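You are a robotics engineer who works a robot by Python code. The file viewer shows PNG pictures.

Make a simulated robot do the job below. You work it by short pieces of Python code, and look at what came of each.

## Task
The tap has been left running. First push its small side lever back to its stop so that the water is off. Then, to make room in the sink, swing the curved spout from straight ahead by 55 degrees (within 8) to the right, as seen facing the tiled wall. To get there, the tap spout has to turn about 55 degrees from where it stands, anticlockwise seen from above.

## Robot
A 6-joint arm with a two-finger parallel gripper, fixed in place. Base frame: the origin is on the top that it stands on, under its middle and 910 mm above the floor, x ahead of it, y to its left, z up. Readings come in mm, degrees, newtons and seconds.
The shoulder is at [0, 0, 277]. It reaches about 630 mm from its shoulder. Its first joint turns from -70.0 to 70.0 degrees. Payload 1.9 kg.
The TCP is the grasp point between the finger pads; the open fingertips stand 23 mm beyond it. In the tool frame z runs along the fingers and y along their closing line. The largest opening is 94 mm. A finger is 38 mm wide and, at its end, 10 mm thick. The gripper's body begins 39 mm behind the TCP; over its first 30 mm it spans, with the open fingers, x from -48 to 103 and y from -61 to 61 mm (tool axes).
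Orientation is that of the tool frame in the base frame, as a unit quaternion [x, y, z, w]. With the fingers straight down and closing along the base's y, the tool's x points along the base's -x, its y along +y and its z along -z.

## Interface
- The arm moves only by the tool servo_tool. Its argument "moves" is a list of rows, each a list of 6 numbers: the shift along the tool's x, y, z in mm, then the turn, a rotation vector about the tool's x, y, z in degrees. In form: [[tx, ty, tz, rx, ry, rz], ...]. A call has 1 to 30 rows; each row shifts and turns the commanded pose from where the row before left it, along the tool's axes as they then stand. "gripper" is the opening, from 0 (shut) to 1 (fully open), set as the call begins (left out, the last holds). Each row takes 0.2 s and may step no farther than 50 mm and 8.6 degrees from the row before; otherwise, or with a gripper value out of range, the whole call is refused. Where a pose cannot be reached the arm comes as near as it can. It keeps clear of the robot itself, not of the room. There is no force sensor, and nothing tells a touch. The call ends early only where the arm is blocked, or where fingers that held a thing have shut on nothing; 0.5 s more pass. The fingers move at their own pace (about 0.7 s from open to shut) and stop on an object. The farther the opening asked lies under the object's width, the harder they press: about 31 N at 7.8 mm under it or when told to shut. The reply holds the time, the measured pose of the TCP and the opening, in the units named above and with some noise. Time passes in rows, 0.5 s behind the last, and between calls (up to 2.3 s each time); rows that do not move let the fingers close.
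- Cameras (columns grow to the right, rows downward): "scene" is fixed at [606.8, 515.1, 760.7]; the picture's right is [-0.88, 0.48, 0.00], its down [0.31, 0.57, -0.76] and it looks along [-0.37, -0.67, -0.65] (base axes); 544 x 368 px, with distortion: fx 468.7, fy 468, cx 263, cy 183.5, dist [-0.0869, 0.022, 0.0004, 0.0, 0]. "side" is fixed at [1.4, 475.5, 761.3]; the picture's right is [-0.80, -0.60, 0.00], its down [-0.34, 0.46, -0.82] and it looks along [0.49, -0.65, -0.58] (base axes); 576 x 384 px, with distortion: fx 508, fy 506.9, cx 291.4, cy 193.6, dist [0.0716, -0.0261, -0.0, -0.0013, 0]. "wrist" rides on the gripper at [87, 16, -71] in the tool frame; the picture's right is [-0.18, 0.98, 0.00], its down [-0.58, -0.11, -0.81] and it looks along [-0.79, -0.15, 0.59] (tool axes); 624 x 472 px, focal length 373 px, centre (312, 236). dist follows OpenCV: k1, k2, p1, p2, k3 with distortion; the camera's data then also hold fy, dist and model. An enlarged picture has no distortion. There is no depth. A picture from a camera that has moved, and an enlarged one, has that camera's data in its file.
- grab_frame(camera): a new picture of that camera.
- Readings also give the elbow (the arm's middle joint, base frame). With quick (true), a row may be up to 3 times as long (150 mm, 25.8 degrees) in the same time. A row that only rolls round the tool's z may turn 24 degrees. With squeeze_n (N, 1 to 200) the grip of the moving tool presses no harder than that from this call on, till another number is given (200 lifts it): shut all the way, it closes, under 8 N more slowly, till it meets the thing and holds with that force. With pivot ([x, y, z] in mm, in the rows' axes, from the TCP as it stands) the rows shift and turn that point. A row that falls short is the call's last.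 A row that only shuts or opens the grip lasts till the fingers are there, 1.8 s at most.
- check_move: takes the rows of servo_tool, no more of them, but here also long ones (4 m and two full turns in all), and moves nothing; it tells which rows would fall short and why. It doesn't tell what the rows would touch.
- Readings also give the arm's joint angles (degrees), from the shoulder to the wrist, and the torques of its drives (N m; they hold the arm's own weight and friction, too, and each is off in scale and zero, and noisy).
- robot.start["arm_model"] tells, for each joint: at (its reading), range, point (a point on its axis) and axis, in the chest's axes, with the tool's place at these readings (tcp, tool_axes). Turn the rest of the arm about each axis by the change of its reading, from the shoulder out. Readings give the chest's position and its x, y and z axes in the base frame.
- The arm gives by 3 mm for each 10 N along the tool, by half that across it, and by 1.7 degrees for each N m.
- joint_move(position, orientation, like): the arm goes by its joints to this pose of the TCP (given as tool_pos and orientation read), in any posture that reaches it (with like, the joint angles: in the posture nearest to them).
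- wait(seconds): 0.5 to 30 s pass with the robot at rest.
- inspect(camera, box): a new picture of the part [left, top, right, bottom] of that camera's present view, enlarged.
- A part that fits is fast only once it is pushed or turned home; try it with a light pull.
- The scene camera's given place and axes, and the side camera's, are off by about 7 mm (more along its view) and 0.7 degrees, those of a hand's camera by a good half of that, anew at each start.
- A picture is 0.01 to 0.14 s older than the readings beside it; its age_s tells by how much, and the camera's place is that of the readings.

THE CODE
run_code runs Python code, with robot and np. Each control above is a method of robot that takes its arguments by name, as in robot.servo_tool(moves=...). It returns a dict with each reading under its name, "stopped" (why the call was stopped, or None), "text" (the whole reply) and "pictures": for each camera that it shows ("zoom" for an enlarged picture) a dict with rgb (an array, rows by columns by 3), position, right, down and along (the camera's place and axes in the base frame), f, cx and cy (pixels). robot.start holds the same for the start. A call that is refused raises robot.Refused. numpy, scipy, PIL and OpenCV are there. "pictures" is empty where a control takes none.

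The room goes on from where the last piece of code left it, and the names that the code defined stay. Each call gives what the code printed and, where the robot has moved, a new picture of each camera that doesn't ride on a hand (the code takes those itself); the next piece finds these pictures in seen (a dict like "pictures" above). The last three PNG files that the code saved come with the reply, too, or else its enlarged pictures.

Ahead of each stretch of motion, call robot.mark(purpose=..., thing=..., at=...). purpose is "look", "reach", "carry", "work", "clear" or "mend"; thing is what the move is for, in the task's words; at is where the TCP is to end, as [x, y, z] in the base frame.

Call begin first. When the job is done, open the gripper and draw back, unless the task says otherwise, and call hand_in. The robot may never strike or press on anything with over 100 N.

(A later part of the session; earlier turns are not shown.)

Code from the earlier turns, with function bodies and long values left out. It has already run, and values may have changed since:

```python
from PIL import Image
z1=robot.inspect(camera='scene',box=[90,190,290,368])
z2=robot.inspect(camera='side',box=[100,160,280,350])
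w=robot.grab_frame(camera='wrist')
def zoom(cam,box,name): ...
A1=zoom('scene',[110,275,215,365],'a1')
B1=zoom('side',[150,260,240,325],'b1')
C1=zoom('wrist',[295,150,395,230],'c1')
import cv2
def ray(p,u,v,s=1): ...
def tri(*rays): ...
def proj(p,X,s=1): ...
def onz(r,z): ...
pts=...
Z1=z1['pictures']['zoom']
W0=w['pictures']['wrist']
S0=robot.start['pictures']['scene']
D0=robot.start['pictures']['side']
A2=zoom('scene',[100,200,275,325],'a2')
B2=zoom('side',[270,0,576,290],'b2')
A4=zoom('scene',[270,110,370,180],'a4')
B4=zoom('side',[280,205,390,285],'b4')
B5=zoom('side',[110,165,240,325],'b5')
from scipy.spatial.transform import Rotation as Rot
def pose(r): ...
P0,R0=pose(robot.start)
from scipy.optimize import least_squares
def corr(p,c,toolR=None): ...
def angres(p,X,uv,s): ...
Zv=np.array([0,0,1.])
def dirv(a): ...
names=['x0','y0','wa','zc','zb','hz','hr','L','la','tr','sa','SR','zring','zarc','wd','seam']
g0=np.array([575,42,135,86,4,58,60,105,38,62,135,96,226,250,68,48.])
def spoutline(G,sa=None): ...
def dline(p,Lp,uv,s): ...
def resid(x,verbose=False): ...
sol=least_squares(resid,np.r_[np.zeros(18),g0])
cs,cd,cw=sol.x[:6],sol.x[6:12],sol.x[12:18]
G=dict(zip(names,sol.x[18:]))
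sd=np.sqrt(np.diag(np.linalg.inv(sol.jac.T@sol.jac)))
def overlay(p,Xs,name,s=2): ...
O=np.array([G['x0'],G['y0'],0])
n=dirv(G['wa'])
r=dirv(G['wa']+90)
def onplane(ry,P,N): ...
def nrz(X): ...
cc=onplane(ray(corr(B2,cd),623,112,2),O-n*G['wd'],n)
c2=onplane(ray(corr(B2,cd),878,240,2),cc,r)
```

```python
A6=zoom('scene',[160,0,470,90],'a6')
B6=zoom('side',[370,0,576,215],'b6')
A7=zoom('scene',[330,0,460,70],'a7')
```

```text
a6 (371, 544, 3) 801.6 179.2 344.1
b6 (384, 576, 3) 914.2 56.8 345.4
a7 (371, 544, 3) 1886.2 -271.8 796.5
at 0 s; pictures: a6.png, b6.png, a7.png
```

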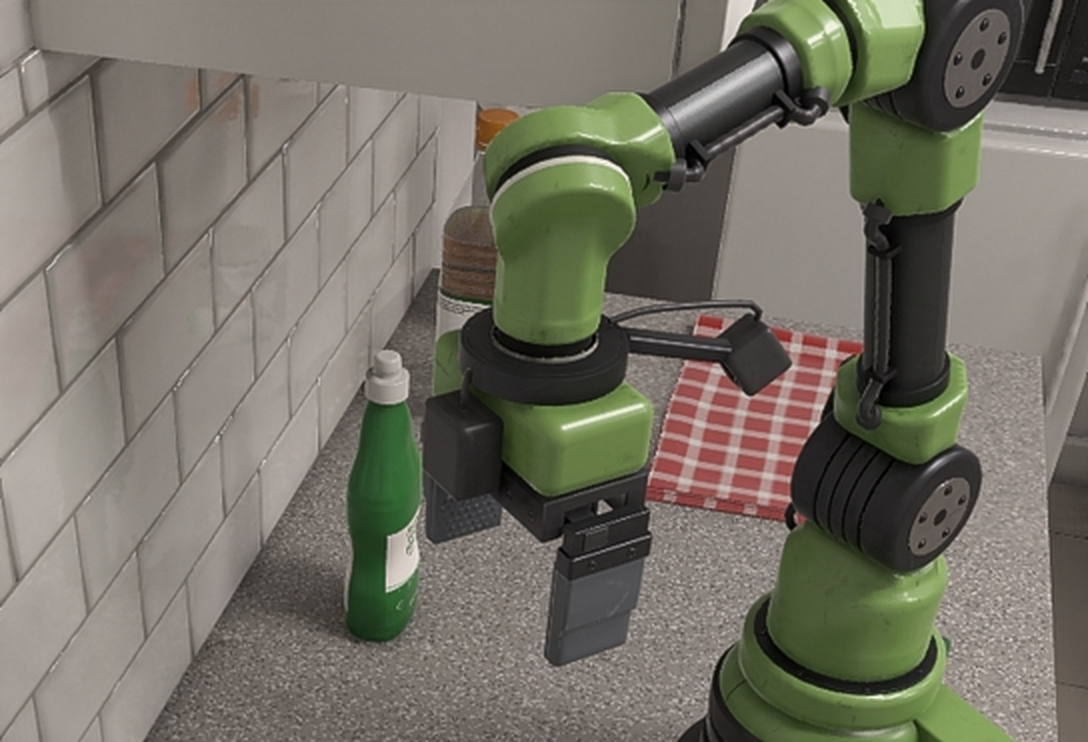

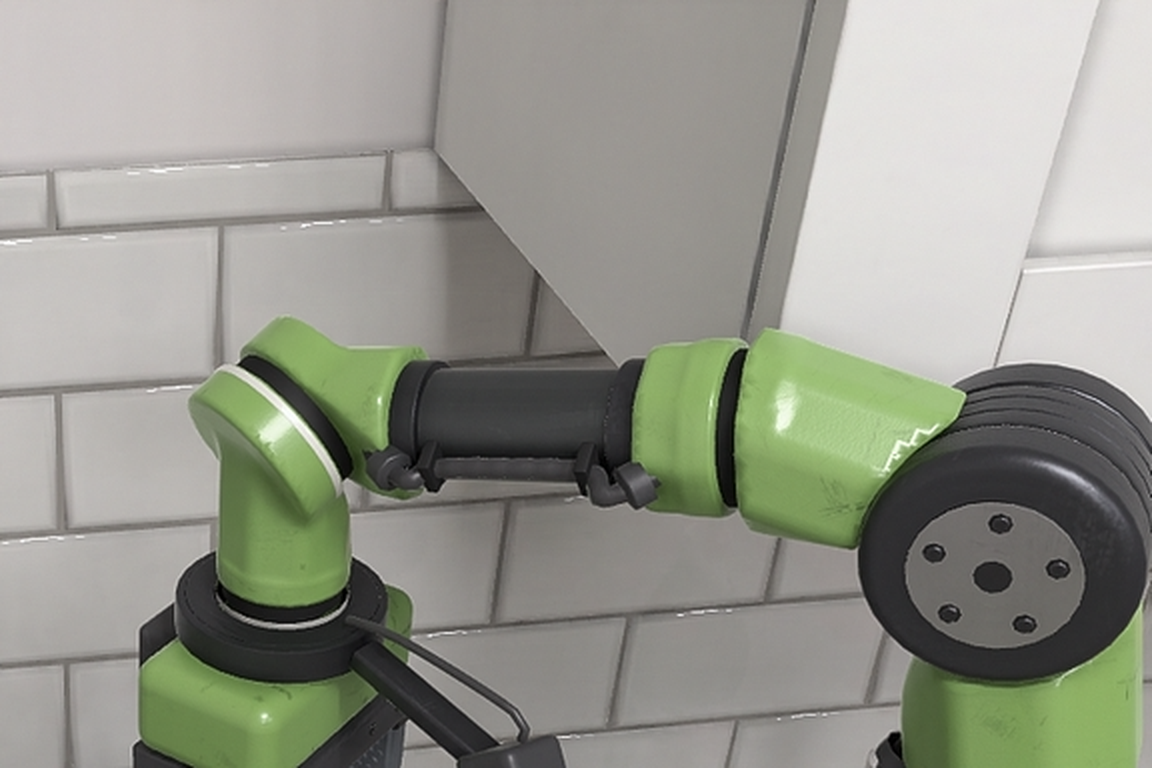

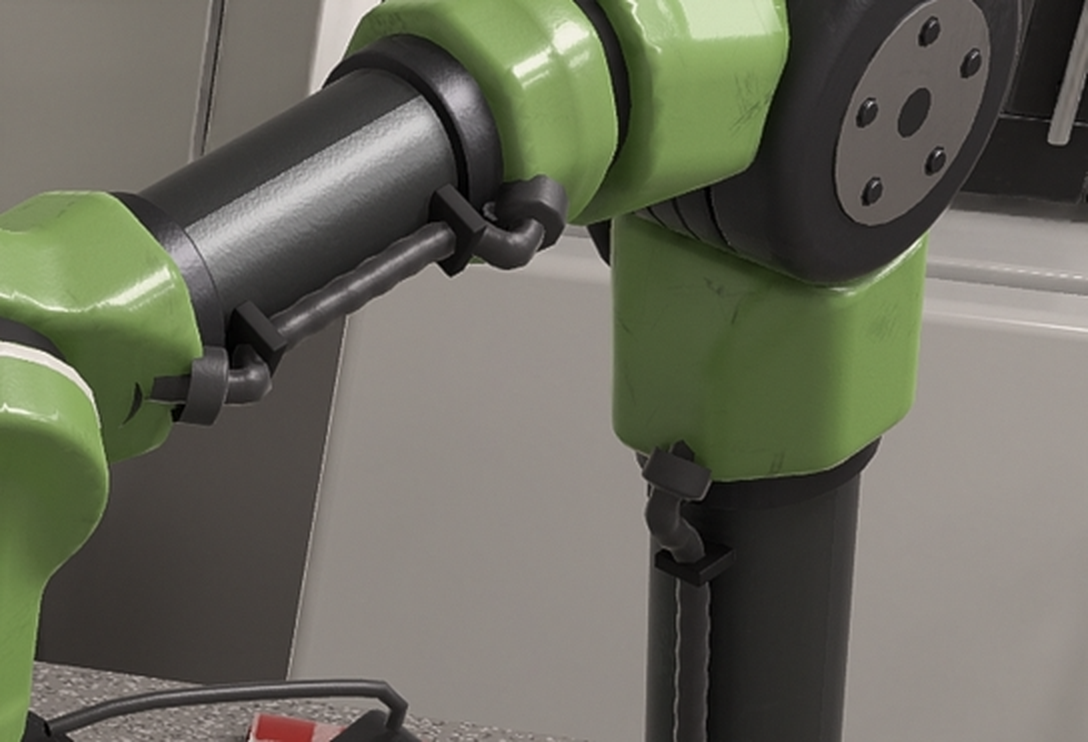

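```python
a6,b6,a7=corr(A6,cs),corr(B6,cd),corr(A7,cs)
X,e=tri(ray(a6,36,49,2),ray(b6,436,150,2));print('back corner',X,nrz(X),e)
def vert(r1,r2):
    (o1,d1),(o2,d2)=r1,r2
    t=np.linalg.solve(np.c_[d1[:2],-d2[:2]],(o2-o1)[:2]);return o1+d1*t[0],o2+d2*t[1]
for u,v in (((a7,321,30),(b6,815,150)),((a7,312,90),(b6,782,320)),((a7,212,80),(b6,780,160))):
    V=vert(ray(*u,2),ray(*v,2));print('front edge',V,nrz(V[0]))
X,e=tri(ray(a7,914,112,2),ray(b6,993,576,2));print('elbow cap',X,e)
print('elbow radius',145/(914.2*2)*np.linalg.norm(X-b6['position'])*((X-b6['position'])@b6['along']/np.linalg.norm(X-b6['position'])))
AM=robot.start['arm_model'];CH=np.array(robot.start['chest position'])
IDX=[0,1,3,4,5,6]
def fk(q):
    M=np.eye(3);t=np.zeros(3);Ps=[];Ms=[]
    for i in range(7):
        p=np.array(AM['point'][i]);ax=np.array(AM['axis'][i])
        Ps.append(M@p+t+CH)
        if np.linalg.norm(ax)>0:
            Ri=Rot.from_rotvec(ax/np.linalg.norm(ax)*np.radians(q[i]-AM['at'][i])).as_matrix()
            t=t+M@(p-Ri@p);M=M@Ri
        Ms.append(M)
    return M@np.array(AM['tcp'])+t+CH,M@np.array(AM['tool_axes']).T,np.array(Ps),Ms
def ik(P,R,q0):
    def f(x):
        q=np.zeros(7);q[IDX]=x;p,M,_,_=fk(q)
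        return np.r_[p-P,Rot.from_matrix(M@R.T).as_rotvec()*200]
    lo=np.array(AM['range'])[IDX,0];hi=np.array(AM['range'])[IDX,1]
    s=least_squares(f,np.clip(np.array(q0,float)[IDX],lo+.01,hi-.01),bounds=(lo,hi));q=np.zeros(7);q[IDX]=s.x
    return q,np.linalg.norm(s.fun)
def W(a,b,c): return O+n*a+r*b+Zv*c
def Rdown(xa): x=dirv(xa);z=-Zv;return np.c_[x,np.cross(z,x),z]
def rot(ax,d): return Rot.from_rotvec(np.array(ax)*np.radians(d)).as_matrix()
q0=np.array(robot.start['joint angles'])
for xa in (225,180,135):
  for tr_,tn_ in ((0,0),(15,0),(25,0),(15,10),(25,15),(20,25)):
    R=rot(n,tn_)@rot(r,tr_)@Rdown(xa)
    if R[:,2]@r>0: R=rot(n,-tn_)@rot(r,tr_)@Rdown(xa)
    for a in (95,15):
        q,e=ik(W(a,65,145),R,q0);Ps=fk(q)[2]
        print(xa,tr_,tn_,a,nrz(O+R[:,2]),q,round(e,1),'elbow',Ps[3],'wrist',nrz(Ps[5]))
```

```text
back corner [ 370.1  -257.67  488.57] [-66.49 359.61 488.57] [0.4 0.4]
front edge (array([140.49, -23.92, 533.86]), array([140.49, -23.92, 598.64])) [261.16 357.06 533.86]
front edge (array([139.58, -24.91, 522.84]), array([139.58, -24.91, 550.17])) [261.09 358.4  522.84]
front edge (array([153.02, -37.14, 522.99]), array([153.02, -37.14, 589.73])) [242.95 357.53 522.99]
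elbow cap [ 58.26  41.33 527.43] [0.76 0.76]
elbow radius 35.20795437799251
225 0 0 95 [ 0.  0. -1.] [ -7.94  80.29   0.    12.24 -32.78 104.32 -69.83] 6.5 elbow [254.87  35.59 296.22] wrist [100.12  71.67 311.59]
225 0 0 15 [ 0.  0. -1.] [ -0.91  80.76   0.    12.24 -28.17  93.89 -72.26] 46.4 elbow [257.47   4.03 294.09] wrist [ 56.9  108.24 307.78]
225 15 0 95 [-0.26  0.   -0.97] [-12.39  67.19   0.    43.23 -34.65  73.15 -47.09] 0.0 elbow [240.46  52.92 354.16] wrist [138.28  64.94 306.3 ]
225 15 0 15 [-0.26  0.   -0.97] [ -4.48  81.39   0.    12.24 -36.81  86.05 -63.79] 23.9 elbow [256.88  20.13 291.24] wrist [ 78.    88.65 302.69]
225 25 0 95 [-0.42 -0.   -0.91] [-15.46  63.33   0.    54.89 -44.19  61.17 -30.67] 0.0 elbow [231.7   64.21 370.63] wrist [165.63  64.95 296.33]
225 25 0 15 [-0.42 -0.   -0.91] [ -6.98  82.39   0.    12.25 -44.05  81.38 -56.87] 10.3 elbow [255.97  31.38 286.72] wrist [ 93.38  75.61 294.6 ]
225 15 10 95 [-0.26 -0.17 -0.95] [-10.34  59.79   0.    60.62 -23.16  50.49 -40.38] 0.0 elbow [230.35  42.1  385.35] wrist [138.28  92.95 303.85]
225 15 10 15 [-0.26 -0.17 -0.95] [ -2.31  81.44   0.    12.24 -27.48  79.91 -63.08] 7.7 elbow [257.48  10.35 291.01] wrist [ 64.88 100.25 302.27]
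225 25 15 95 [-0.42 -0.23 -0.88] [-12.68  55.61   0.    74.22 -38.24  31.98 -13.06] 0.0 elbow [220.11  49.61 402.17] wrist [165.64 104.12 291.18]
225 25 15 15 [-0.42 -0.23 -0.88] [ -3.94  68.89   0.    43.8  -27.04  47.5  -41.29] 0.0 elbow [247.81  17.04 346.83] wrist [ 85.63 104.11 291.19]
225 20 25 95 [-0.34 -0.4  -0.85] [ -8.8   53.21   0.    81.21 -13.96  16.49 -27.04] 0.0 elbow [217.57  33.71 411.55] wrist [152.18 131.26 287.23]
225 20 25 15 [-0.34 -0.4  -0.85] [ -0.24  65.52   0.    52.64  -4.92  35.2  -52.25] 0.0 elbow [243.85   0.98 361.35] wrist [ 72.17 131.26 287.23]
180 0 0 95 [ 0.  0. -1.] [ -7.94  80.29   0.    12.24 -32.78 104.31 -24.83] 6.5 elbow [254.87  35.58 296.22] wrist [100.11  71.68 311.59]
180 0 0 15 [ 0.  0. -1.] [ -0.91  80.76   0.    12.24 -28.17  93.89 -27.25] 46.4 elbow [257.47   4.03 294.09] wrist [ 56.89 108.24 307.78]
180 15 0 95 [-0.26  0.   -0.97] [-12.39  67.21   0.    43.2  -34.66  73.17  -2.1 ] 0.0 elbow [240.48  52.91 354.1 ] wrist [138.24  64.92 306.3 ]
180 15 0 15 [-0.26  0.   -0.97] [ -4.48  81.39   0.    12.25 -36.81  86.04 -18.79] 23.9 elbow [256.88  20.12 291.25] wrist [ 77.99  88.66 302.69]
180 25 0 95 [-0.42 -0.   -0.91] [-15.46  63.34   0.    54.87 -44.19  61.18  14.32] 0.0 elbow [231.72  64.2  370.59] wrist [165.6   64.93 296.34]
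180 25 0 15 [-0.42 -0.   -0.91] [ -6.98  82.39   0.    12.25 -44.05  81.37 -11.87] 10.3 elbow [255.97  31.37 286.73] wrist [ 93.37  75.62 294.61]
180 15 10 95 [-0.26 -0.17 -0.95] [-10.34  59.79   0.    60.6  -23.16  50.51   4.61] 0.0 elbow [230.37  42.1  385.32] wrist [138.25  92.93 303.87]
180 15 10 15 [-0.26 -0.17 -0.95] [ -2.31  81.44   0.    12.24 -27.47  79.9  -18.08] 7.7 elbow [257.48  10.34 291.01] wrist [ 64.87 100.26 302.28]
180 25 15 95 [-0.42 -0.23 -0.88] [-12.68  55.61   0.    74.21 -38.23  31.99  31.92] 0.0 elbow [220.12  49.6  402.16] wrist [165.61 104.1  291.2 ]
180 25 15 15 [-0.42 -0.23 -0.88] [ -3.94  68.9    0.    43.77 -27.04  47.52   3.7 ] 0.0 elbow [247.83  17.04 346.78] wrist [ 85.6  104.09 291.21]
180 20 25 95 [-0.34 -0.4  -0.85] [ -8.79  53.21   0.    81.2  -13.95  16.5   17.94] 0.0 elbow [217.58  33.7  411.54] wrist [152.14 131.25 287.25]
180 20 25 15 [-0.34 -0.4  -0.85] [-0.24 65.53  0.   52.62 -4.92 35.22 -7.26] 0.0 elbow [243.86   0.97 361.31] wrist [ 72.13 131.24 287.25]
135 0 0 95 [ 0.  0. -1.] [ -7.94  80.29   0.    12.24 -32.78 104.3   20.17] 6.5 elbow [254.87  35.56 296.22] wrist [100.08  71.7  311.59]
135 0 0 15 [ 0.  0. -1.] [ -0.9   80.76   0.    12.24 -28.17  93.88  17.75] 46.4 elbow [257.47   4.01 294.09] wrist [ 56.87 108.27 307.78]
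135 15 0 95 [-0.26  0.   -0.97] [-12.38  67.21   0.    43.19 -34.66  73.18  42.89] 0.0 elbow [240.49  52.9  354.08] wrist [138.2   64.93 306.31]
135 15 0 15 [-0.26  0.   -0.97] [ -4.48  81.39   0.    12.25 -36.81  86.04  26.21] 24.0 elbow [256.89  20.1  291.25] wrist [ 77.96  88.68 302.7 ]
135 25 0 95 [-0.42 -0.   -0.91] [-15.45  63.34   0.    54.86 -44.19  61.19  59.31] 0.0 elbow [231.73  64.18 370.59] wrist [165.57  64.94 296.36]
135 25 0 15 [-0.42 -0.   -0.91] [ -6.98  82.39   0.    12.25 -44.05  81.37  33.13] 10.3 elbow [255.97  31.35 286.74] wrist [ 93.35  75.64 294.63]
135 15 10 95 [-0.26 -0.17 -0.95] [-10.34  59.8    0.    60.59 -23.16  50.51  49.6 ] 0.0 elbow [230.37  42.08 385.31] wrist [138.21  92.94 303.87]
135 15 10 15 [-0.26 -0.17 -0.95] [ -2.3   81.44   0.    12.24 -27.47  79.9   26.92] 7.8 elbow [257.48  10.32 291.02] wrist [ 64.84 100.28 302.29]
135 25 15 95 [-0.42 -0.23 -0.88] [-12.67  55.61   0.    74.2  -38.22  31.99  76.91] 0.0 elbow [220.12  49.58 402.16] wrist [165.57 104.12 291.21]
135 25 15 15 [-0.42 -0.23 -0.88] [ -3.93  68.9    0.    43.76 -27.04  47.53  48.69] 0.0 elbow [247.83  17.02 346.77] wrist [ 85.56 104.11 291.22]
135 20 25 95 [-0.34 -0.4  -0.85] [ -8.79  53.21   0.    81.19 -13.93  16.5   62.92] 0.0 elbow [217.58  33.68 411.54] wrist [152.11 131.26 287.26]
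135 20 25 15 [-0.34 -0.4  -0.85] [-0.24 65.53  0.   52.61 -4.92 35.23 37.73] 0.0 elbow [243.87   0.95 361.3 ] wrist [ 72.1  131.26 287.26]
at 0 s; pictures: none, as the robot has not moved
```

```python
from scipy.interpolate import CubicSpline, PchipInterpolator
from scipy.spatial.transform import Slerp
from scipy.spatial import cKDTree
def Rhp(h,p,roll=0):
    z=dirv(h)*np.cos(np.radians(p))-Zv*np.sin(np.radians(p));y=dirv(h+90)
    return np.c_[np.cross(y,z),y,z]@rot([0,0,1],roll)
def box(x,y,z,st=6):
    g=[np.linspace(a,b,max(2,int((b-a)/st)+1)) for a,b in(x,y,z)]
    Pp=np.stack(np.meshgrid(*g),-1).reshape(-1,3)
    m=np.zeros(len(Pp),bool)
    for i,(a,b) in enumerate((x,y,z)): m|=(Pp[:,i]==a)|(Pp[:,i]==b)
    return Pp[m]
BODY=np.r_[box((-32,32),(-61,61),(-100,-39)),box((-48,-30),(-25,25),(-100,-45)),box((68,108),(-6,38),(-95,-52)),box((-42,42),(-42,42),(-120,-100))]
def fingers(wd): return np.r_[box((-19,19),(wd/2,wd/2+10),(0,23),3),box((-19,19),(-wd/2-10,-wd/2),(0,23),3),box((-19,19),(wd/2,wd/2+14),(-39,0),4),box((-19,19),(-wd/2-14,-wd/2),(-39,0),4)]
def dcab(X):
    c=nrz(X);return np.linalg.norm(np.c_[np.maximum(c[:,0]-261,0),np.maximum(357-c[:,1],0),np.maximum(486-c[:,2],0)],axis=1)
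def leverpt(a,s): 
    rr=G['hr']+(G['tr']-G['hr'])*(s-17)/(G['L']-17)
    return W(s*np.sin(np.radians(a)),rr,G['hz']+s*np.cos(np.radians(a)))
def clear(q,wd,sa,la):
    P,R,Ps,Ms=fk(q);T=cKDTree(spoutline(G,sa));Lv=cKDTree([leverpt(la,s) for s in np.linspace(0,G['L']-2,50)])
    seg=lambda a,b:np.linspace(a,b,20)
    ax=Ms[0]@np.array(AM['axis'][3]);u=np.cross(ax,Zv)
    el=np.array([Ps[3]+ax*s+40*(u*np.cos(t)+Zv*np.sin(t)) for s in(-35,0,35) for t in np.linspace(0,6.28,24)])
    links=np.r_[seg(Ps[1],Ps[3]),seg(Ps[3],Ps[4]),seg(Ps[4],Ps[5])]
    B=BODY@R.T+P;F=fingers(wd)@R.T+P
    wr=np.r_[seg(Ps[5],Ps[6]),links]
    noz=O+dirv(sa)*2*G['SR'];BF=np.r_[B,F];low=BF[BF[:,2]<215]
    return dict(cab=min(dcab(el).min(),dcab(links).min()-30,dcab(B).min()),body=min(T.query(B)[0].min()-13,T.query(wr)[0].min()-13-55),fing=T.query(F)[0].min()-12,
       lever=Lv.query(BF)[0].min()-5,zmin=BF[:,2].min(),water=np.linalg.norm((low-noz)[:,:2],axis=1).min() if len(low) else 999)
def bez(Pts,t):
    Pts=[np.array(p,float) for p in Pts]
    while len(Pts)>1: Pts=[a*(1-t)+b*t for a,b in zip(Pts[:-1],Pts[1:])]
    return Pts[0]
def path(Pts,Ra,Rb,N,r0=0,r1=1,ease=0.6):
    ts=np.linspace(0,1,400);C=np.array([bez(Pts,t) for t in ts]);s=np.r_[0,np.cumsum(np.linalg.norm(np.diff(C,axis=0),axis=1))];s/=s[-1]
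    sl=Slerp([0,1],Rot.from_matrix([Ra,Rb]));out=[]
    for i in range(1,N+1):
        u=i/N;u=(1-ease)*u+ease*(3*u*u-2*u**3)
        out.append((bez(Pts,np.interp(u,s,ts)),sl(np.clip((u-r0)/(r1-r0),0,1)).as_matrix()))
    return out
def rows(P,R,pth):
    out=[]
    for Pn,Rn in pth:
        out.append([float(v) for v in np.r_[R.T@(Pn-P),np.degrees(Rot.from_matrix(R.T@Rn).as_rotvec())]]);P,R=Pn,Rn
    return out
def report(pth,q,wd,sa,la):
    for i,(P,R) in enumerate(pth):
        q,e=ik(P,R,q);g=lambda v:v[i] if np.ndim(v) else v
        print(i,nrz(P).round(),q[IDX].round(),round(e,1),{k:int(v) for k,v in clear(q,g(wd),g(sa),g(la)).items()})
    return q
RL=Rhp(-22,45,12);print('tool y in nrz',nrz(O+RL[:,1]),'x',nrz(O+RL[:,0]),'z',nrz(O+RL[:,2]))
EDGE=np.array([-18.5,0,22.5])
def levertcp(a,s=88,gap=0):
    m=n*np.cos(np.radians(a))-Zv*np.sin(np.radians(a))
    return leverpt(a,s)+m*(5+gap)-RL@EDGE
Ppre=levertcp(G['la'],88,14)
p1=path([P0,P0+np.array([45,55,-35]),Ppre+n*70+r*35+Zv*40,Ppre],R0,RL,14,0,0.9)
q=report(p1,q0,0,135,38)
las=np.linspace(40,0,9);p2=[(levertcp(a),RL) for a in las]
q=report(p2,q,0,135,np.minimum(las,38))
def spouttcp(sa,R,wd,gap=0,z=246): return O+dirv(sa)*2*G['SR']+Zv*z-R[:,1]*(wd/2-12-gap)-R[:,2]*3
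RS0=Rhp(-28,15);PS0=spouttcp(135,RS0,50,13)
p3=path([p2[-1][0],W(130,105,175),W(300,120,250),PS0-RS0[:,2]*110,PS0],RL,RS0,18,0.1,0.8)
q=report(p3,q,50,135,0)
sas=np.linspace(135,190,12);p4=[(spouttcp(a,Rhp(h,15),50),Rhp(h,15)) for a,h in zip(sas,np.linspace(-28,-24,12))]
q=report(p4,q,50,sas,0)
print(robot.check_move(moves=rows(P0,R0,p1+p2))['text'])
```

```text
tool y in nrz [ 0.25 -0.96  0.15] x [ 0.72  0.08 -0.69] z [-0.65 -0.28 -0.71]
0 [217. 221. 334.] [ -9.   9.  95. -26.  88. -15.] 0.0 {'cab': 15, 'body': 167, 'fing': 190, 'lever': 262, 'zmin': 309, 'water': 999}
1 [217. 208. 323.] [-11.  10.  97. -25.  81.  -8.] 0.0 {'cab': 20, 'body': 152, 'fing': 176, 'lever': 248, 'zmin': 298, 'water': 999}
2 [214. 193. 309.] [-13.  12.  99. -23.  73.  -0.] 0.0 {'cab': 25, 'body': 135, 'fing': 160, 'lever': 229, 'zmin': 283, 'water': 999}
3 [210. 178. 290.] [-15.  14. 102. -23.  63.   9.] 0.0 {'cab': 24, 'body': 116, 'fing': 144, 'lever': 207, 'zmin': 263, 'water': 999}
4 [203. 163. 269.] [-16.  17. 104. -24.  52.  21.] 0.0 {'cab': 27, 'body': 97, 'fing': 129, 'lever': 183, 'zmin': 241, 'water': 999}
5 [194. 149. 246.] [-18.  21. 106. -28.  41.  34.] 0.0 {'cab': 30, 'body': 80, 'fing': 115, 'lever': 157, 'zmin': 218, 'water': 999}
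6 [184. 136. 223.] [-19.  26. 108. -38.  32.  53.] 0.0 {'cab': 32, 'body': 65, 'fing': 104, 'lever': 131, 'zmin': 193, 'water': 116}
7 [172. 123. 199.] [-19.  32. 108. -55.  26.  77.] 0.0 {'cab': 34, 'body': 53, 'fing': 95, 'lever': 105, 'zmin': 169, 'water': 107}
8 [159. 112. 177.] [-20.  38. 106. -77.  24. 103.] 0.0 {'cab': 38, 'body': 45, 'fing': 91, 'lever': 80, 'zmin': 146, 'water': 65}
9 [145. 101. 157.] [-20.  44. 104. -95.  27. 123.] 0.0 {'cab': 54, 'body': 40, 'fing': 88, 'lever': 57, 'zmin': 126, 'water': 53}
10 [131.  92. 140.] [ -19.   49.  100. -107.   30.  135.] 0.0 {'cab': 73, 'body': 38, 'fing': 88, 'lever': 37, 'zmin': 106, 'water': 46}
11 [118.  84. 126.] [ -19.   54.   96. -112.   33.  140.] 0.0 {'cab': 91, 'body': 35, 'fing': 92, 'lever': 23, 'zmin': 87, 'water': 39}
12 [106.  77. 117.] [ -18.   57.   91. -110.   32.  138.] 0.0 {'cab': 102, 'body': 33, 'fing': 87, 'lever': 17, 'zmin': 77, 'water': 37}
13 [ 97.  72. 111.] [ -17.   60.   88. -108.   31.  135.] 0.0 {'cab': 109, 'body': 33, 'fing': 77, 'lever': 13, 'zmin': 71, 'water': 36}
0 [ 88.  72. 117.] [ -16.   59.   86. -105.   30.  131.] 0.0 {'cab': 105, 'body': 34, 'fing': 70, 'lever': 2, 'zmin': 78, 'water': 39}
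1 [ 82.  72. 122.] [ -15.   59.   85. -103.   29.  129.] 0.0 {'cab': 102, 'body': 35, 'fing': 66, 'lever': 0, 'zmin': 83, 'water': 42}
2 [ 76.  72. 127.] [ -14.   59.   84. -100.   28.  125.] 0.0 {'cab': 100, 'body': 36, 'fing': 62, 'lever': 0, 'zmin': 87, 'water': 44}
3 [ 70.  72. 131.] [-13.  58.  83. -98.  28. 122.] 0.0 {'cab': 98, 'body': 37, 'fing': 57, 'lever': 0, 'zmin': 91, 'water': 47}
4 [ 63.  72. 134.] [-12.  59.  81. -95.  27. 119.] 0.0 {'cab': 97, 'body': 39, 'fing': 53, 'lever': 0, 'zmin': 95, 'water': 50}
5 [ 56.  72. 137.] [-11.  59.  79. -92.  27. 115.] 0.0 {'cab': 96, 'body': 42, 'fing': 50, 'lever': 0, 'zmin': 97, 'water': 54}
6 [ 48.  72. 139.] [-10.  59.  78. -89.  26. 112.] 0.0 {'cab': 96, 'body': 46, 'fing': 47, 'lever': 0, 'zmin': 99, 'water': 58}
7 [ 41.  72. 140.] [-10.  60.  76. -86.  26. 108.] 0.0 {'cab': 97, 'body': 49, 'fing': 44, 'lever': 0, 'zmin': 101, 'water': 63}
8 [ 33.  72. 141.] [ -9.  61.  73. -83.  25. 104.] 0.0 {'cab': 98, 'body': 42, 'fing': 43, 'lever': 0, 'zmin': 102, 'water': 68}
0 [ 42.  75. 144.] [ -9.  59.  77. -87.  25. 109.] 0.0 {'cab': 92, 'body': 51, 'fing': 28, 'lever': 22, 'zmin': 105, 'water': 65}
1 [ 54.  79. 149.] [-11.  56.  82. -91.  26. 114.] 0.0 {'cab': 84, 'body': 47, 'fing': 38, 'lever': 30, 'zmin': 109, 'water': 60}
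2 [ 69.  83. 154.] [-12.  53.  87. -97.  28. 121.] 0.0 {'cab': 76, 'body': 43, 'fing': 52, 'lever': 42, 'zmin': 114, 'water': 56}
3 [ 87.  86. 161.] [ -15.   51.   93. -106.   32.  130.] 0.0 {'cab': 70, 'body': 41, 'fing': 68, 'lever': 58, 'zmin': 116, 'water': 53}
4 [106.  90. 169.] [ -18.   48.   99. -113.   37.  135.] 0.0 {'cab': 66, 'body': 38, 'fing': 64, 'lever': 77, 'zmin': 119, 'water': 48}
5 [127.  93. 178.] [ -22.   46.  103. -116.   43.  138.] 0.0 {'cab': 66, 'body': 34, 'fing': 57, 'lever': 98, 'zmin': 123, 'water': 46}
6 [150.  94. 188.] [ -27.   44.  107. -118.   50.  139.] 0.0 {'cab': 70, 'body': 32, 'fing': 52, 'lever': 122, 'zmin': 127, 'water': 48}
7 [173.  95. 199.] [ -32.   42.  110. -117.   56.  138.] 0.0 {'cab': 77, 'body': 33, 'fing': 45, 'lever': 146, 'zmin': 132, 'water': 57}
8 [196.  93. 210.] [ -37.   41.  111. -116.   62.  136.] 0.0 {'cab': 87, 'body': 46, 'fing': 40, 'lever': 171, 'zmin': 138, 'water': 52}
9 [218.  89. 222.] [ -42.   40.  111. -114.   68.  132.] 0.0 {'cab': 98, 'body': 64, 'fing': 36, 'lever': 195, 'zmin': 145, 'water': 52}
10 [239.  81. 234.] [ -47.   41.  108. -112.   74.  127.] 0.0 {'cab': 109, 'body': 83, 'fing': 38, 'lever': 218, 'zmin': 153, 'water': 60}
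11 [254.  67. 247.] [ -50.   42.  103. -112.   80.  121.] 0.0 {'cab': 120, 'body': 97, 'fing': 41, 'lever': 235, 'zmin': 161, 'water': 151}
12 [255.  46. 255.] [ -50.   45.   95. -112.   83.  115.] 0.0 {'cab': 130, 'body': 96, 'fing': 37, 'lever': 236, 'zmin': 165, 'water': 144}
13 [244.  29. 257.] [ -48.   48.   88. -113.   83.  111.] 0.0 {'cab': 134, 'body': 81, 'fing': 23, 'lever': 225, 'zmin': 166, 'water': 127}
14 [228.  17. 255.] [ -46.   50.   84. -113.   80.  109.] 0.0 {'cab': 135, 'body': 63, 'fing': 13, 'lever': 211, 'zmin': 164, 'water': 109}
15 [214.   9. 252.] [ -44.   52.   80. -113.   78.  108.] 0.0 {'cab': 136, 'body': 47, 'fing': 11, 'lever': 198, 'zmin': 161, 'water': 93}
16 [202.   4. 249.] [ -42.   54.   78. -114.   77.  108.] 0.0 {'cab': 137, 'body': 33, 'fing': 12, 'lever': 186, 'zmin': 158, 'water': 80}
17 [193.   1. 247.] [ -40.   55.   76. -114.   76.  108.] 0.0 {'cab': 138, 'body': 23, 'fing': 12, 'lever': 178, 'zmin': 155, 'water': 70}
0 [189.  13. 247.] [ -40.   53.   82. -116.   75.  111.] 0.0 {'cab': 128, 'body': 23, 'fing': 0, 'lever': 172, 'zmin': 155, 'water': 70}
1 [188.  30. 247.] [ -39.   49.   89. -118.   75.  116.] 0.0 {'cab': 117, 'body': 24, 'fing': 0, 'lever': 170, 'zmin': 155, 'water': 70}
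2 [186.  47. 247.] [ -39.   47.   96. -121.   75.  121.] 0.0 {'cab': 107, 'body': 24, 'fing': 0, 'lever': 168, 'zmin': 155, 'water': 70}
3 [182.  63. 247.] [ -38.   44.  102. -124.   75.  125.] 0.0 {'cab': 97, 'body': 24, 'fing': 0, 'lever': 166, 'zmin': 155, 'water': 70}
4 [177.  79. 247.] [ -36.   42.  108. -127.   75.  129.] 0.0 {'cab': 88, 'body': 24, 'fing': 0, 'lever': 164, 'zmin': 155, 'water': 70}
5 [171.  94. 247.] [ -34.   40.  113. -131.   75.  132.] 0.0 {'cab': 79, 'body': 24, 'fing': 0, 'lever': 163, 'zmin': 155, 'water': 70}
6 [163. 109. 247.] [ -32.   38.  117. -134.   75.  136.] 0.0 {'cab': 70, 'body': 24, 'fing': 0, 'lever': 161, 'zmin': 155, 'water': 70}
7 [154. 122. 247.] [ -30.   37.  121. -138.   75.  139.] 0.0 {'cab': 61, 'body': 23, 'fing': 0, 'lever': 158, 'zmin': 155, 'water': 70}
8 [144. 136. 247.] [ -27.   36.  124. -143.   75.  142.] 0.0 {'cab': 52, 'body': 23, 'fing': 0, 'lever': 152, 'zmin': 155, 'water': 70}
9 [133. 148. 247.] [ -23.   35.  127. -147.   75.  144.] 0.0 {'cab': 43, 'body': 23, 'fing': 0, 'lever': 146, 'zmin': 155, 'water': 70}
10 [120. 159. 247.] [ -19.   34.  129. -152.   74.  146.] 0.0 {'cab': 34, 'body': 23, 'fing': 0, 'lever': 140, 'zmin': 155, 'water': 70}
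11 [107. 169. 247.] [ -15.   34.  130. -157.   74.  148.] 0.0 {'cab': 25, 'body': 23, 'fing': 0, 'lever': 134, 'zmin': 155, 'water': 70}
every row is in reach
at 0 s; pictures: scene, side
```

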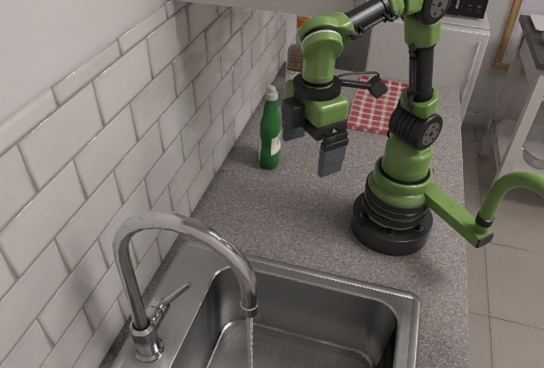

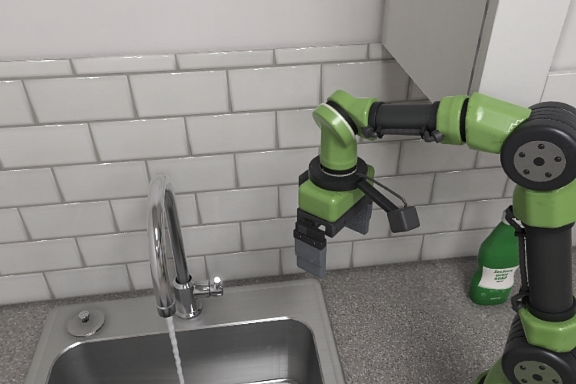

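```python
RL=Rhp(-22,49,12)
Ppre=levertcp(G['la'],90,0)+n*14-Zv*2
p1=path([P0,P0+np.array([40,60,-30]),Ppre+n*70+r*35+Zv*40,Ppre],R0,RL,17,0,0.95)
q=report(p1,q0,0,135,38)
mv=rows(P0,R0,p1)
print(robot.check_move(moves=mv)['text'])
robot.mark(purpose='reach',thing='small side lever of the tap',at=[float(v) for v in Ppre])
res=robot.servo_tool(moves=mv,gripper=0)
print(res['text']);Pc,Rc=p1[-1]
P,R=pose(res);print(P-Pc,np.degrees(Rot.from_matrix(Rc.T@R).as_rotvec()))
A8=zoom('scene',[120,245,250,350],'a8')
B8=zoom('side',[165,245,285,335],'b8')
W1=robot.grab_frame(camera='wrist')['pictures']['wrist']
LP=np.array([leverpt(G['la'],s) for s in np.linspace(17,G['L'],12)])
FP=np.array([(x,y,23) for x in(-19,19) for y in(-10,0,10)])@R.T+P
overlay(corr(A8,cs),np.r_[LP,FP],'a8');overlay(corr(B8,cd),np.r_[LP,FP],'b8');overlay(corr(W1,cw,R),np.r_[LP,FP],'w1')
```

```text
0 [218. 223. 335.] [ -9.   9.  95. -27.  89. -16.] 0.0 {'cab': 15, 'body': 169, 'fing': 192, 'lever': 264, 'zmin': 312, 'water': 999}
1 [219. 212. 329.] [-11.  10.  96. -26.  85. -11.] 0.0 {'cab': 19, 'body': 158, 'fing': 181, 'lever': 255, 'zmin': 304, 'water': 999}
2 [218. 201. 319.] [-12.  11.  97. -24.  79.  -5.] 0.0 {'cab': 23, 'body': 145, 'fing': 169, 'lever': 242, 'zmin': 294, 'water': 999}
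3 [216. 188. 306.] [-14.  13.  98. -23.  73.   1.] 0.0 {'cab': 24, 'body': 131, 'fing': 155, 'lever': 227, 'zmin': 280, 'water': 999}
4 [213. 176. 291.] [-15.  15. 100. -23.  65.   9.] 0.0 {'cab': 25, 'body': 115, 'fing': 142, 'lever': 209, 'zmin': 265, 'water': 999}
5 [207. 163. 275.] [-16.  18. 102. -23.  57.  17.] 0.0 {'cab': 27, 'body': 99, 'fing': 129, 'lever': 189, 'zmin': 247, 'water': 999}
6 [200. 152. 257.] [-17.  21. 103. -25.  49.  26.] 0.0 {'cab': 30, 'body': 83, 'fing': 117, 'lever': 169, 'zmin': 228, 'water': 999}
7 [192. 140. 238.] [-18.  24. 104. -28.  41.  36.] 0.0 {'cab': 31, 'body': 69, 'fing': 107, 'lever': 147, 'zmin': 209, 'water': 130}
8 [183. 130. 219.] [-18.  28. 104. -35.  35.  49.] 0.0 {'cab': 32, 'body': 57, 'fing': 98, 'lever': 126, 'zmin': 190, 'water': 111}
9 [173. 120. 201.] [-19.  33. 104. -44.  29.  63.] 0.0 {'cab': 33, 'body': 48, 'fing': 91, 'lever': 104, 'zmin': 171, 'water': 103}
10 [162. 110. 184.] [-19.  37. 103. -56.  26.  80.] 0.0 {'cab': 35, 'body': 42, 'fing': 88, 'lever': 84, 'zmin': 153, 'water': 70}
11 [150. 102. 168.] [-19.  42. 101. -69.  25.  95.] 0.0 {'cab': 45, 'body': 38, 'fing': 85, 'lever': 65, 'zmin': 137, 'water': 51}
12 [139.  94. 153.] [-19.  46.  98. -80.  25. 108.] 0.0 {'cab': 58, 'body': 35, 'fing': 84, 'lever': 47, 'zmin': 122, 'water': 47}
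13 [128.  87. 142.] [-18.  50.  95. -88.  27. 117.] 0.0 {'cab': 72, 'body': 33, 'fing': 85, 'lever': 32, 'zmin': 110, 'water': 42}
14 [117.  81. 132.] [-18.  53.  92. -94.  28. 123.] 0.0 {'cab': 84, 'body': 31, 'fing': 88, 'lever': 21, 'zmin': 101, 'water': 37}
15 [108.  76. 125.] [-17.  56.  89. -94.  28. 123.] 0.0 {'cab': 93, 'body': 29, 'fing': 88, 'lever': 14, 'zmin': 94, 'water': 35}
16 [101.  72. 121.] [-16.  57.  86. -92.  28. 121.] 0.0 {'cab': 99, 'body': 28, 'fing': 80, 'lever': 11, 'zmin': 90, 'water': 35}
every row is in reach
clock: 3.9
tool_pos: [456.0, 61.5, 121.2]
orientation: [0.272, 0.896, -0.031, 0.35]
grip_width: 0.0
joint angles: [-16.3, 57.1, 0.0, 86.7, -92.7, 27.9, 120.9]
joint torques: [0.35, -7.57, 0.53, -3.14, -0.18, 0.07, -0.05]
elbow: [219.8, 65.2, 398.1]
joints allow a turn about the tool's z of: [50.0, -290.0]
chest position: [-0.7, -0.1, 276.7]
chest axes: [[1.0, 0.0, 0.0], [0.0, 1.0, 0.0], [0.0, 0.0, 1.0]]
[ 0.67 -2.23  0.26] [-0.06 -0.13 -0.21]
a8 (371, 544, 3) 1609.3 544.4 -211.9
b8 (384, 576, 3) 2173.8 570.2 -219.2
at 4 s; pictures: scene, side, a8.png, b8.png, w1.png
```

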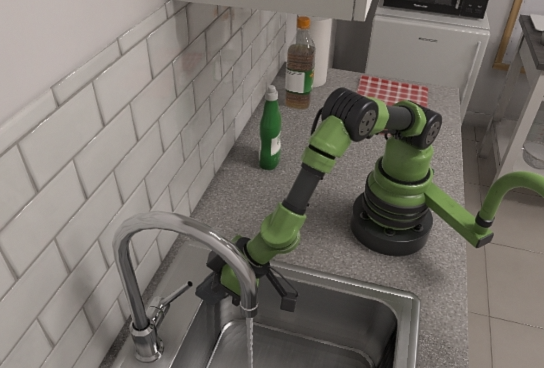

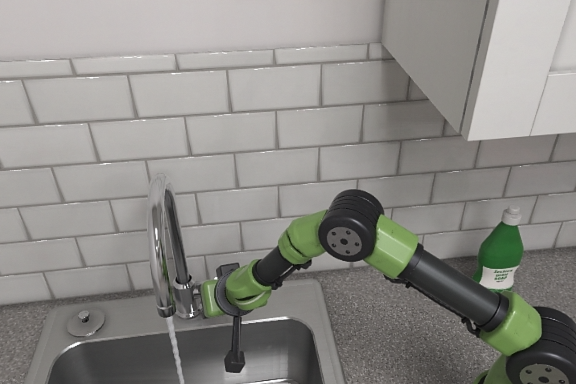

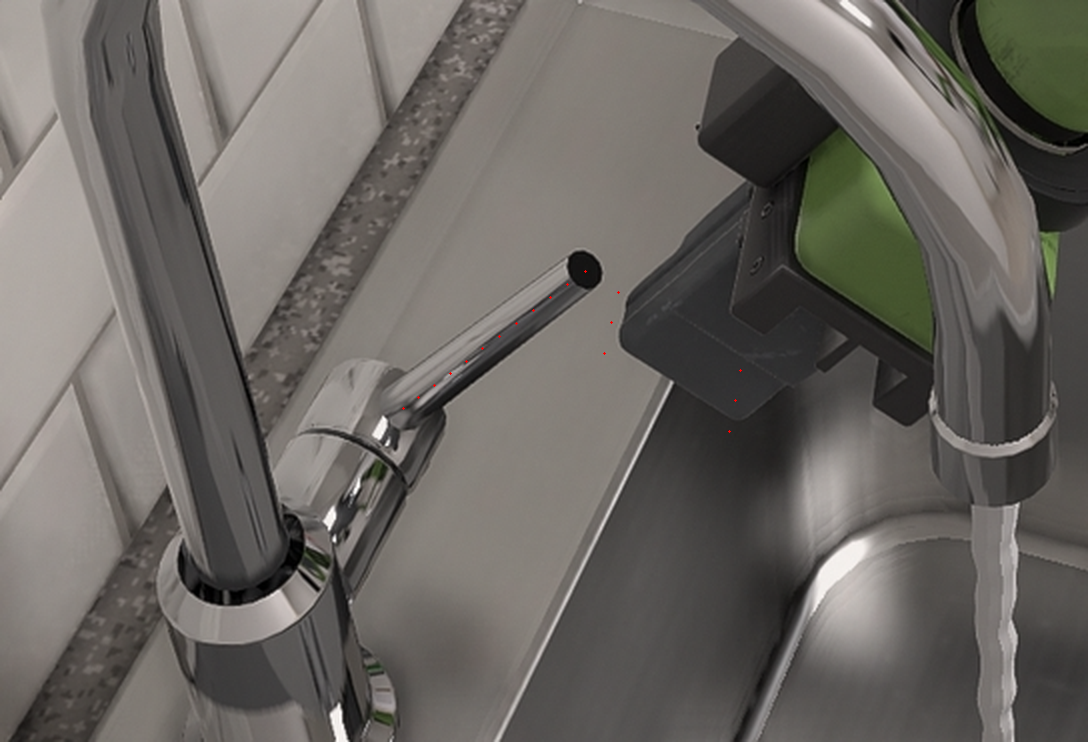

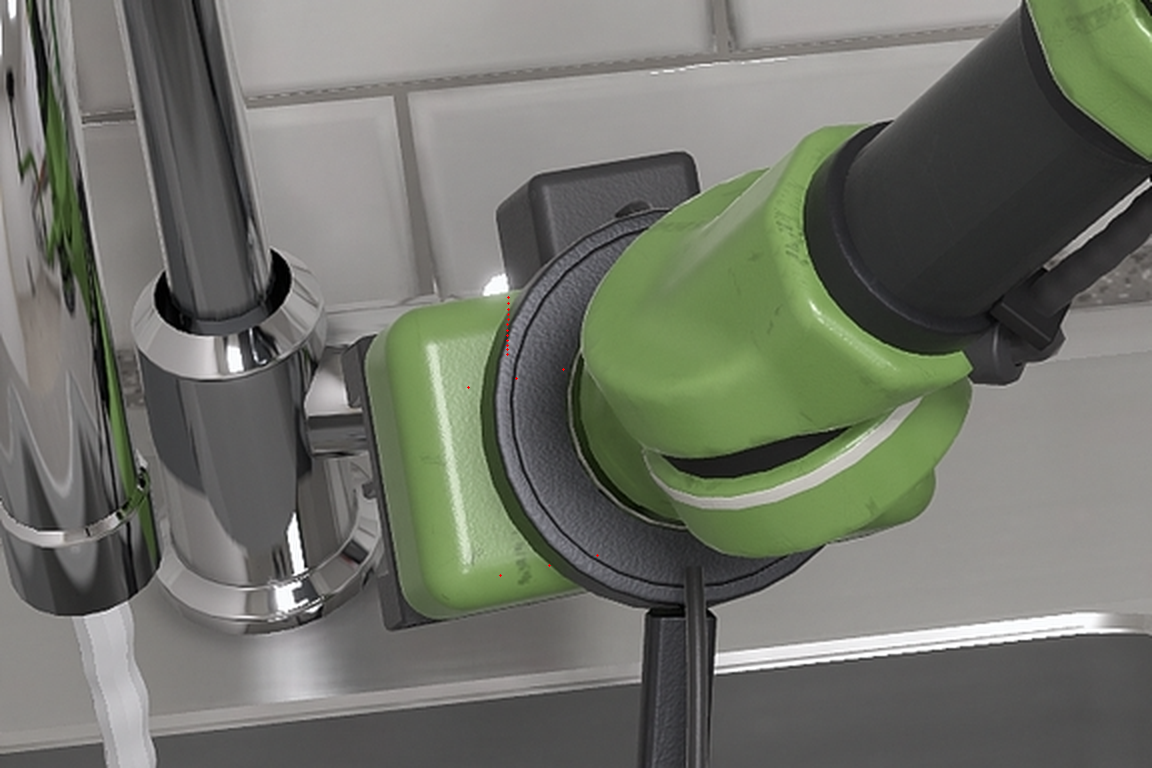

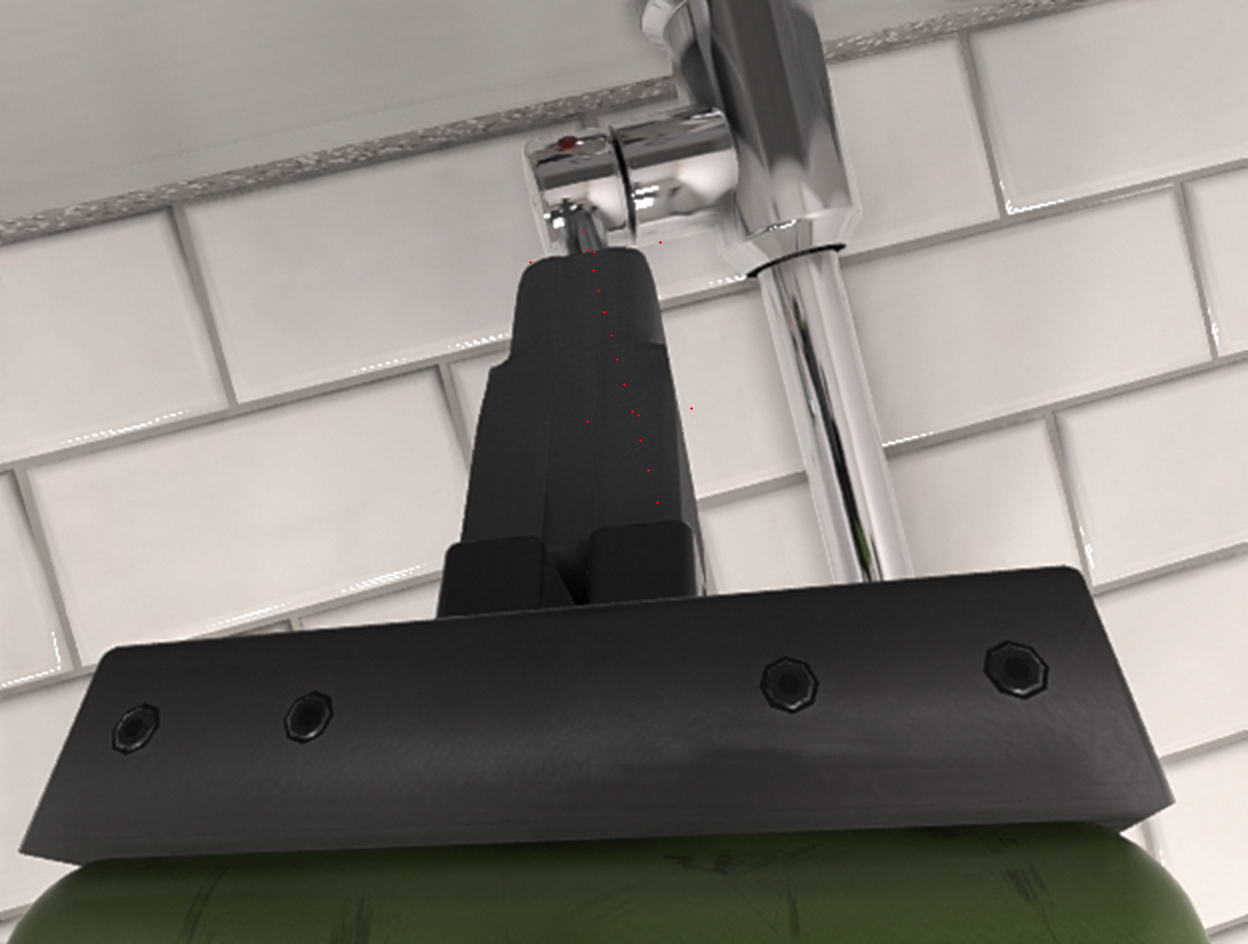

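```python
las=[41,37,32,26,20,14,9,5,2,0]
p2=[(levertcp(a,90),RL) for a in las]
robot.mark(purpose='work',thing='small side lever of the tap',at=[float(v) for v in p2[-1][0]])
res=robot.servo_tool(moves=rows(Pc,Rc,p2))
print(res['text']);Pc,Rc=p2[-1]
P,R=pose(res);print(P-Pc,nrz(O+P-Pc),np.degrees(Rot.from_matrix(Rc.T@R).as_rotvec()))
def leverlook():
    global A8,B8,W1
    A8=zoom('scene',[110,255,215,345],'a8')
    B8=zoom('side',[150,225,270,345],'b8')
    W1=robot.grab_frame(camera='wrist')['pictures']['wrist']
    LP=np.array([leverpt(0,s) for s in np.linspace(17,G['L'],12)]+[leverpt(a,G['L']) for a in range(-10,11,2)])
    FP=np.array([(x,y,23) for x in(-19,19) for y in(-10,0,10)])@R.T+P
    overlay(corr(A8,cs),np.r_[LP,FP],'a8');overlay(corr(B8,cd),np.r_[LP,FP],'b8');overlay(corr(W1,cw,R),np.r_[LP,FP],'w1')
leverlook()
```

```text
clock: 6.5
tool_pos: [502.7, 15.3, 145.4]
orientation: [0.272, 0.897, -0.029, 0.346]
grip_width: 0.0
joint angles: [-8.0, 60.1, 0.0, 70.2, -63.8, 26.3, 83.7]
joint torques: [2.26, -10.38, 0.4, -5.29, -0.53, -0.15, -0.03]
elbow: [233.3, 33.4, 380.1]
joints allow a turn about the tool's z of: [90.0, -250.0]
chest position: [-0.7, -0.1, 276.7]
chest axes: [[1.0, 0.0, 0.0], [0.0, 1.0, 0.0], [0.0, 0.0, 1.0]]
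[-0.78 -0.17  0.46] [0.43 0.67 0.46] [-0.14  0.39 -0.18]
a8 (371, 544, 3) 1872.2 679.5 -287.1
b8 (384, 576, 3) 1631.8 547.6 -100.5
at 6 s; pictures: scene, side, a8.png, b8.png, w1.png
```

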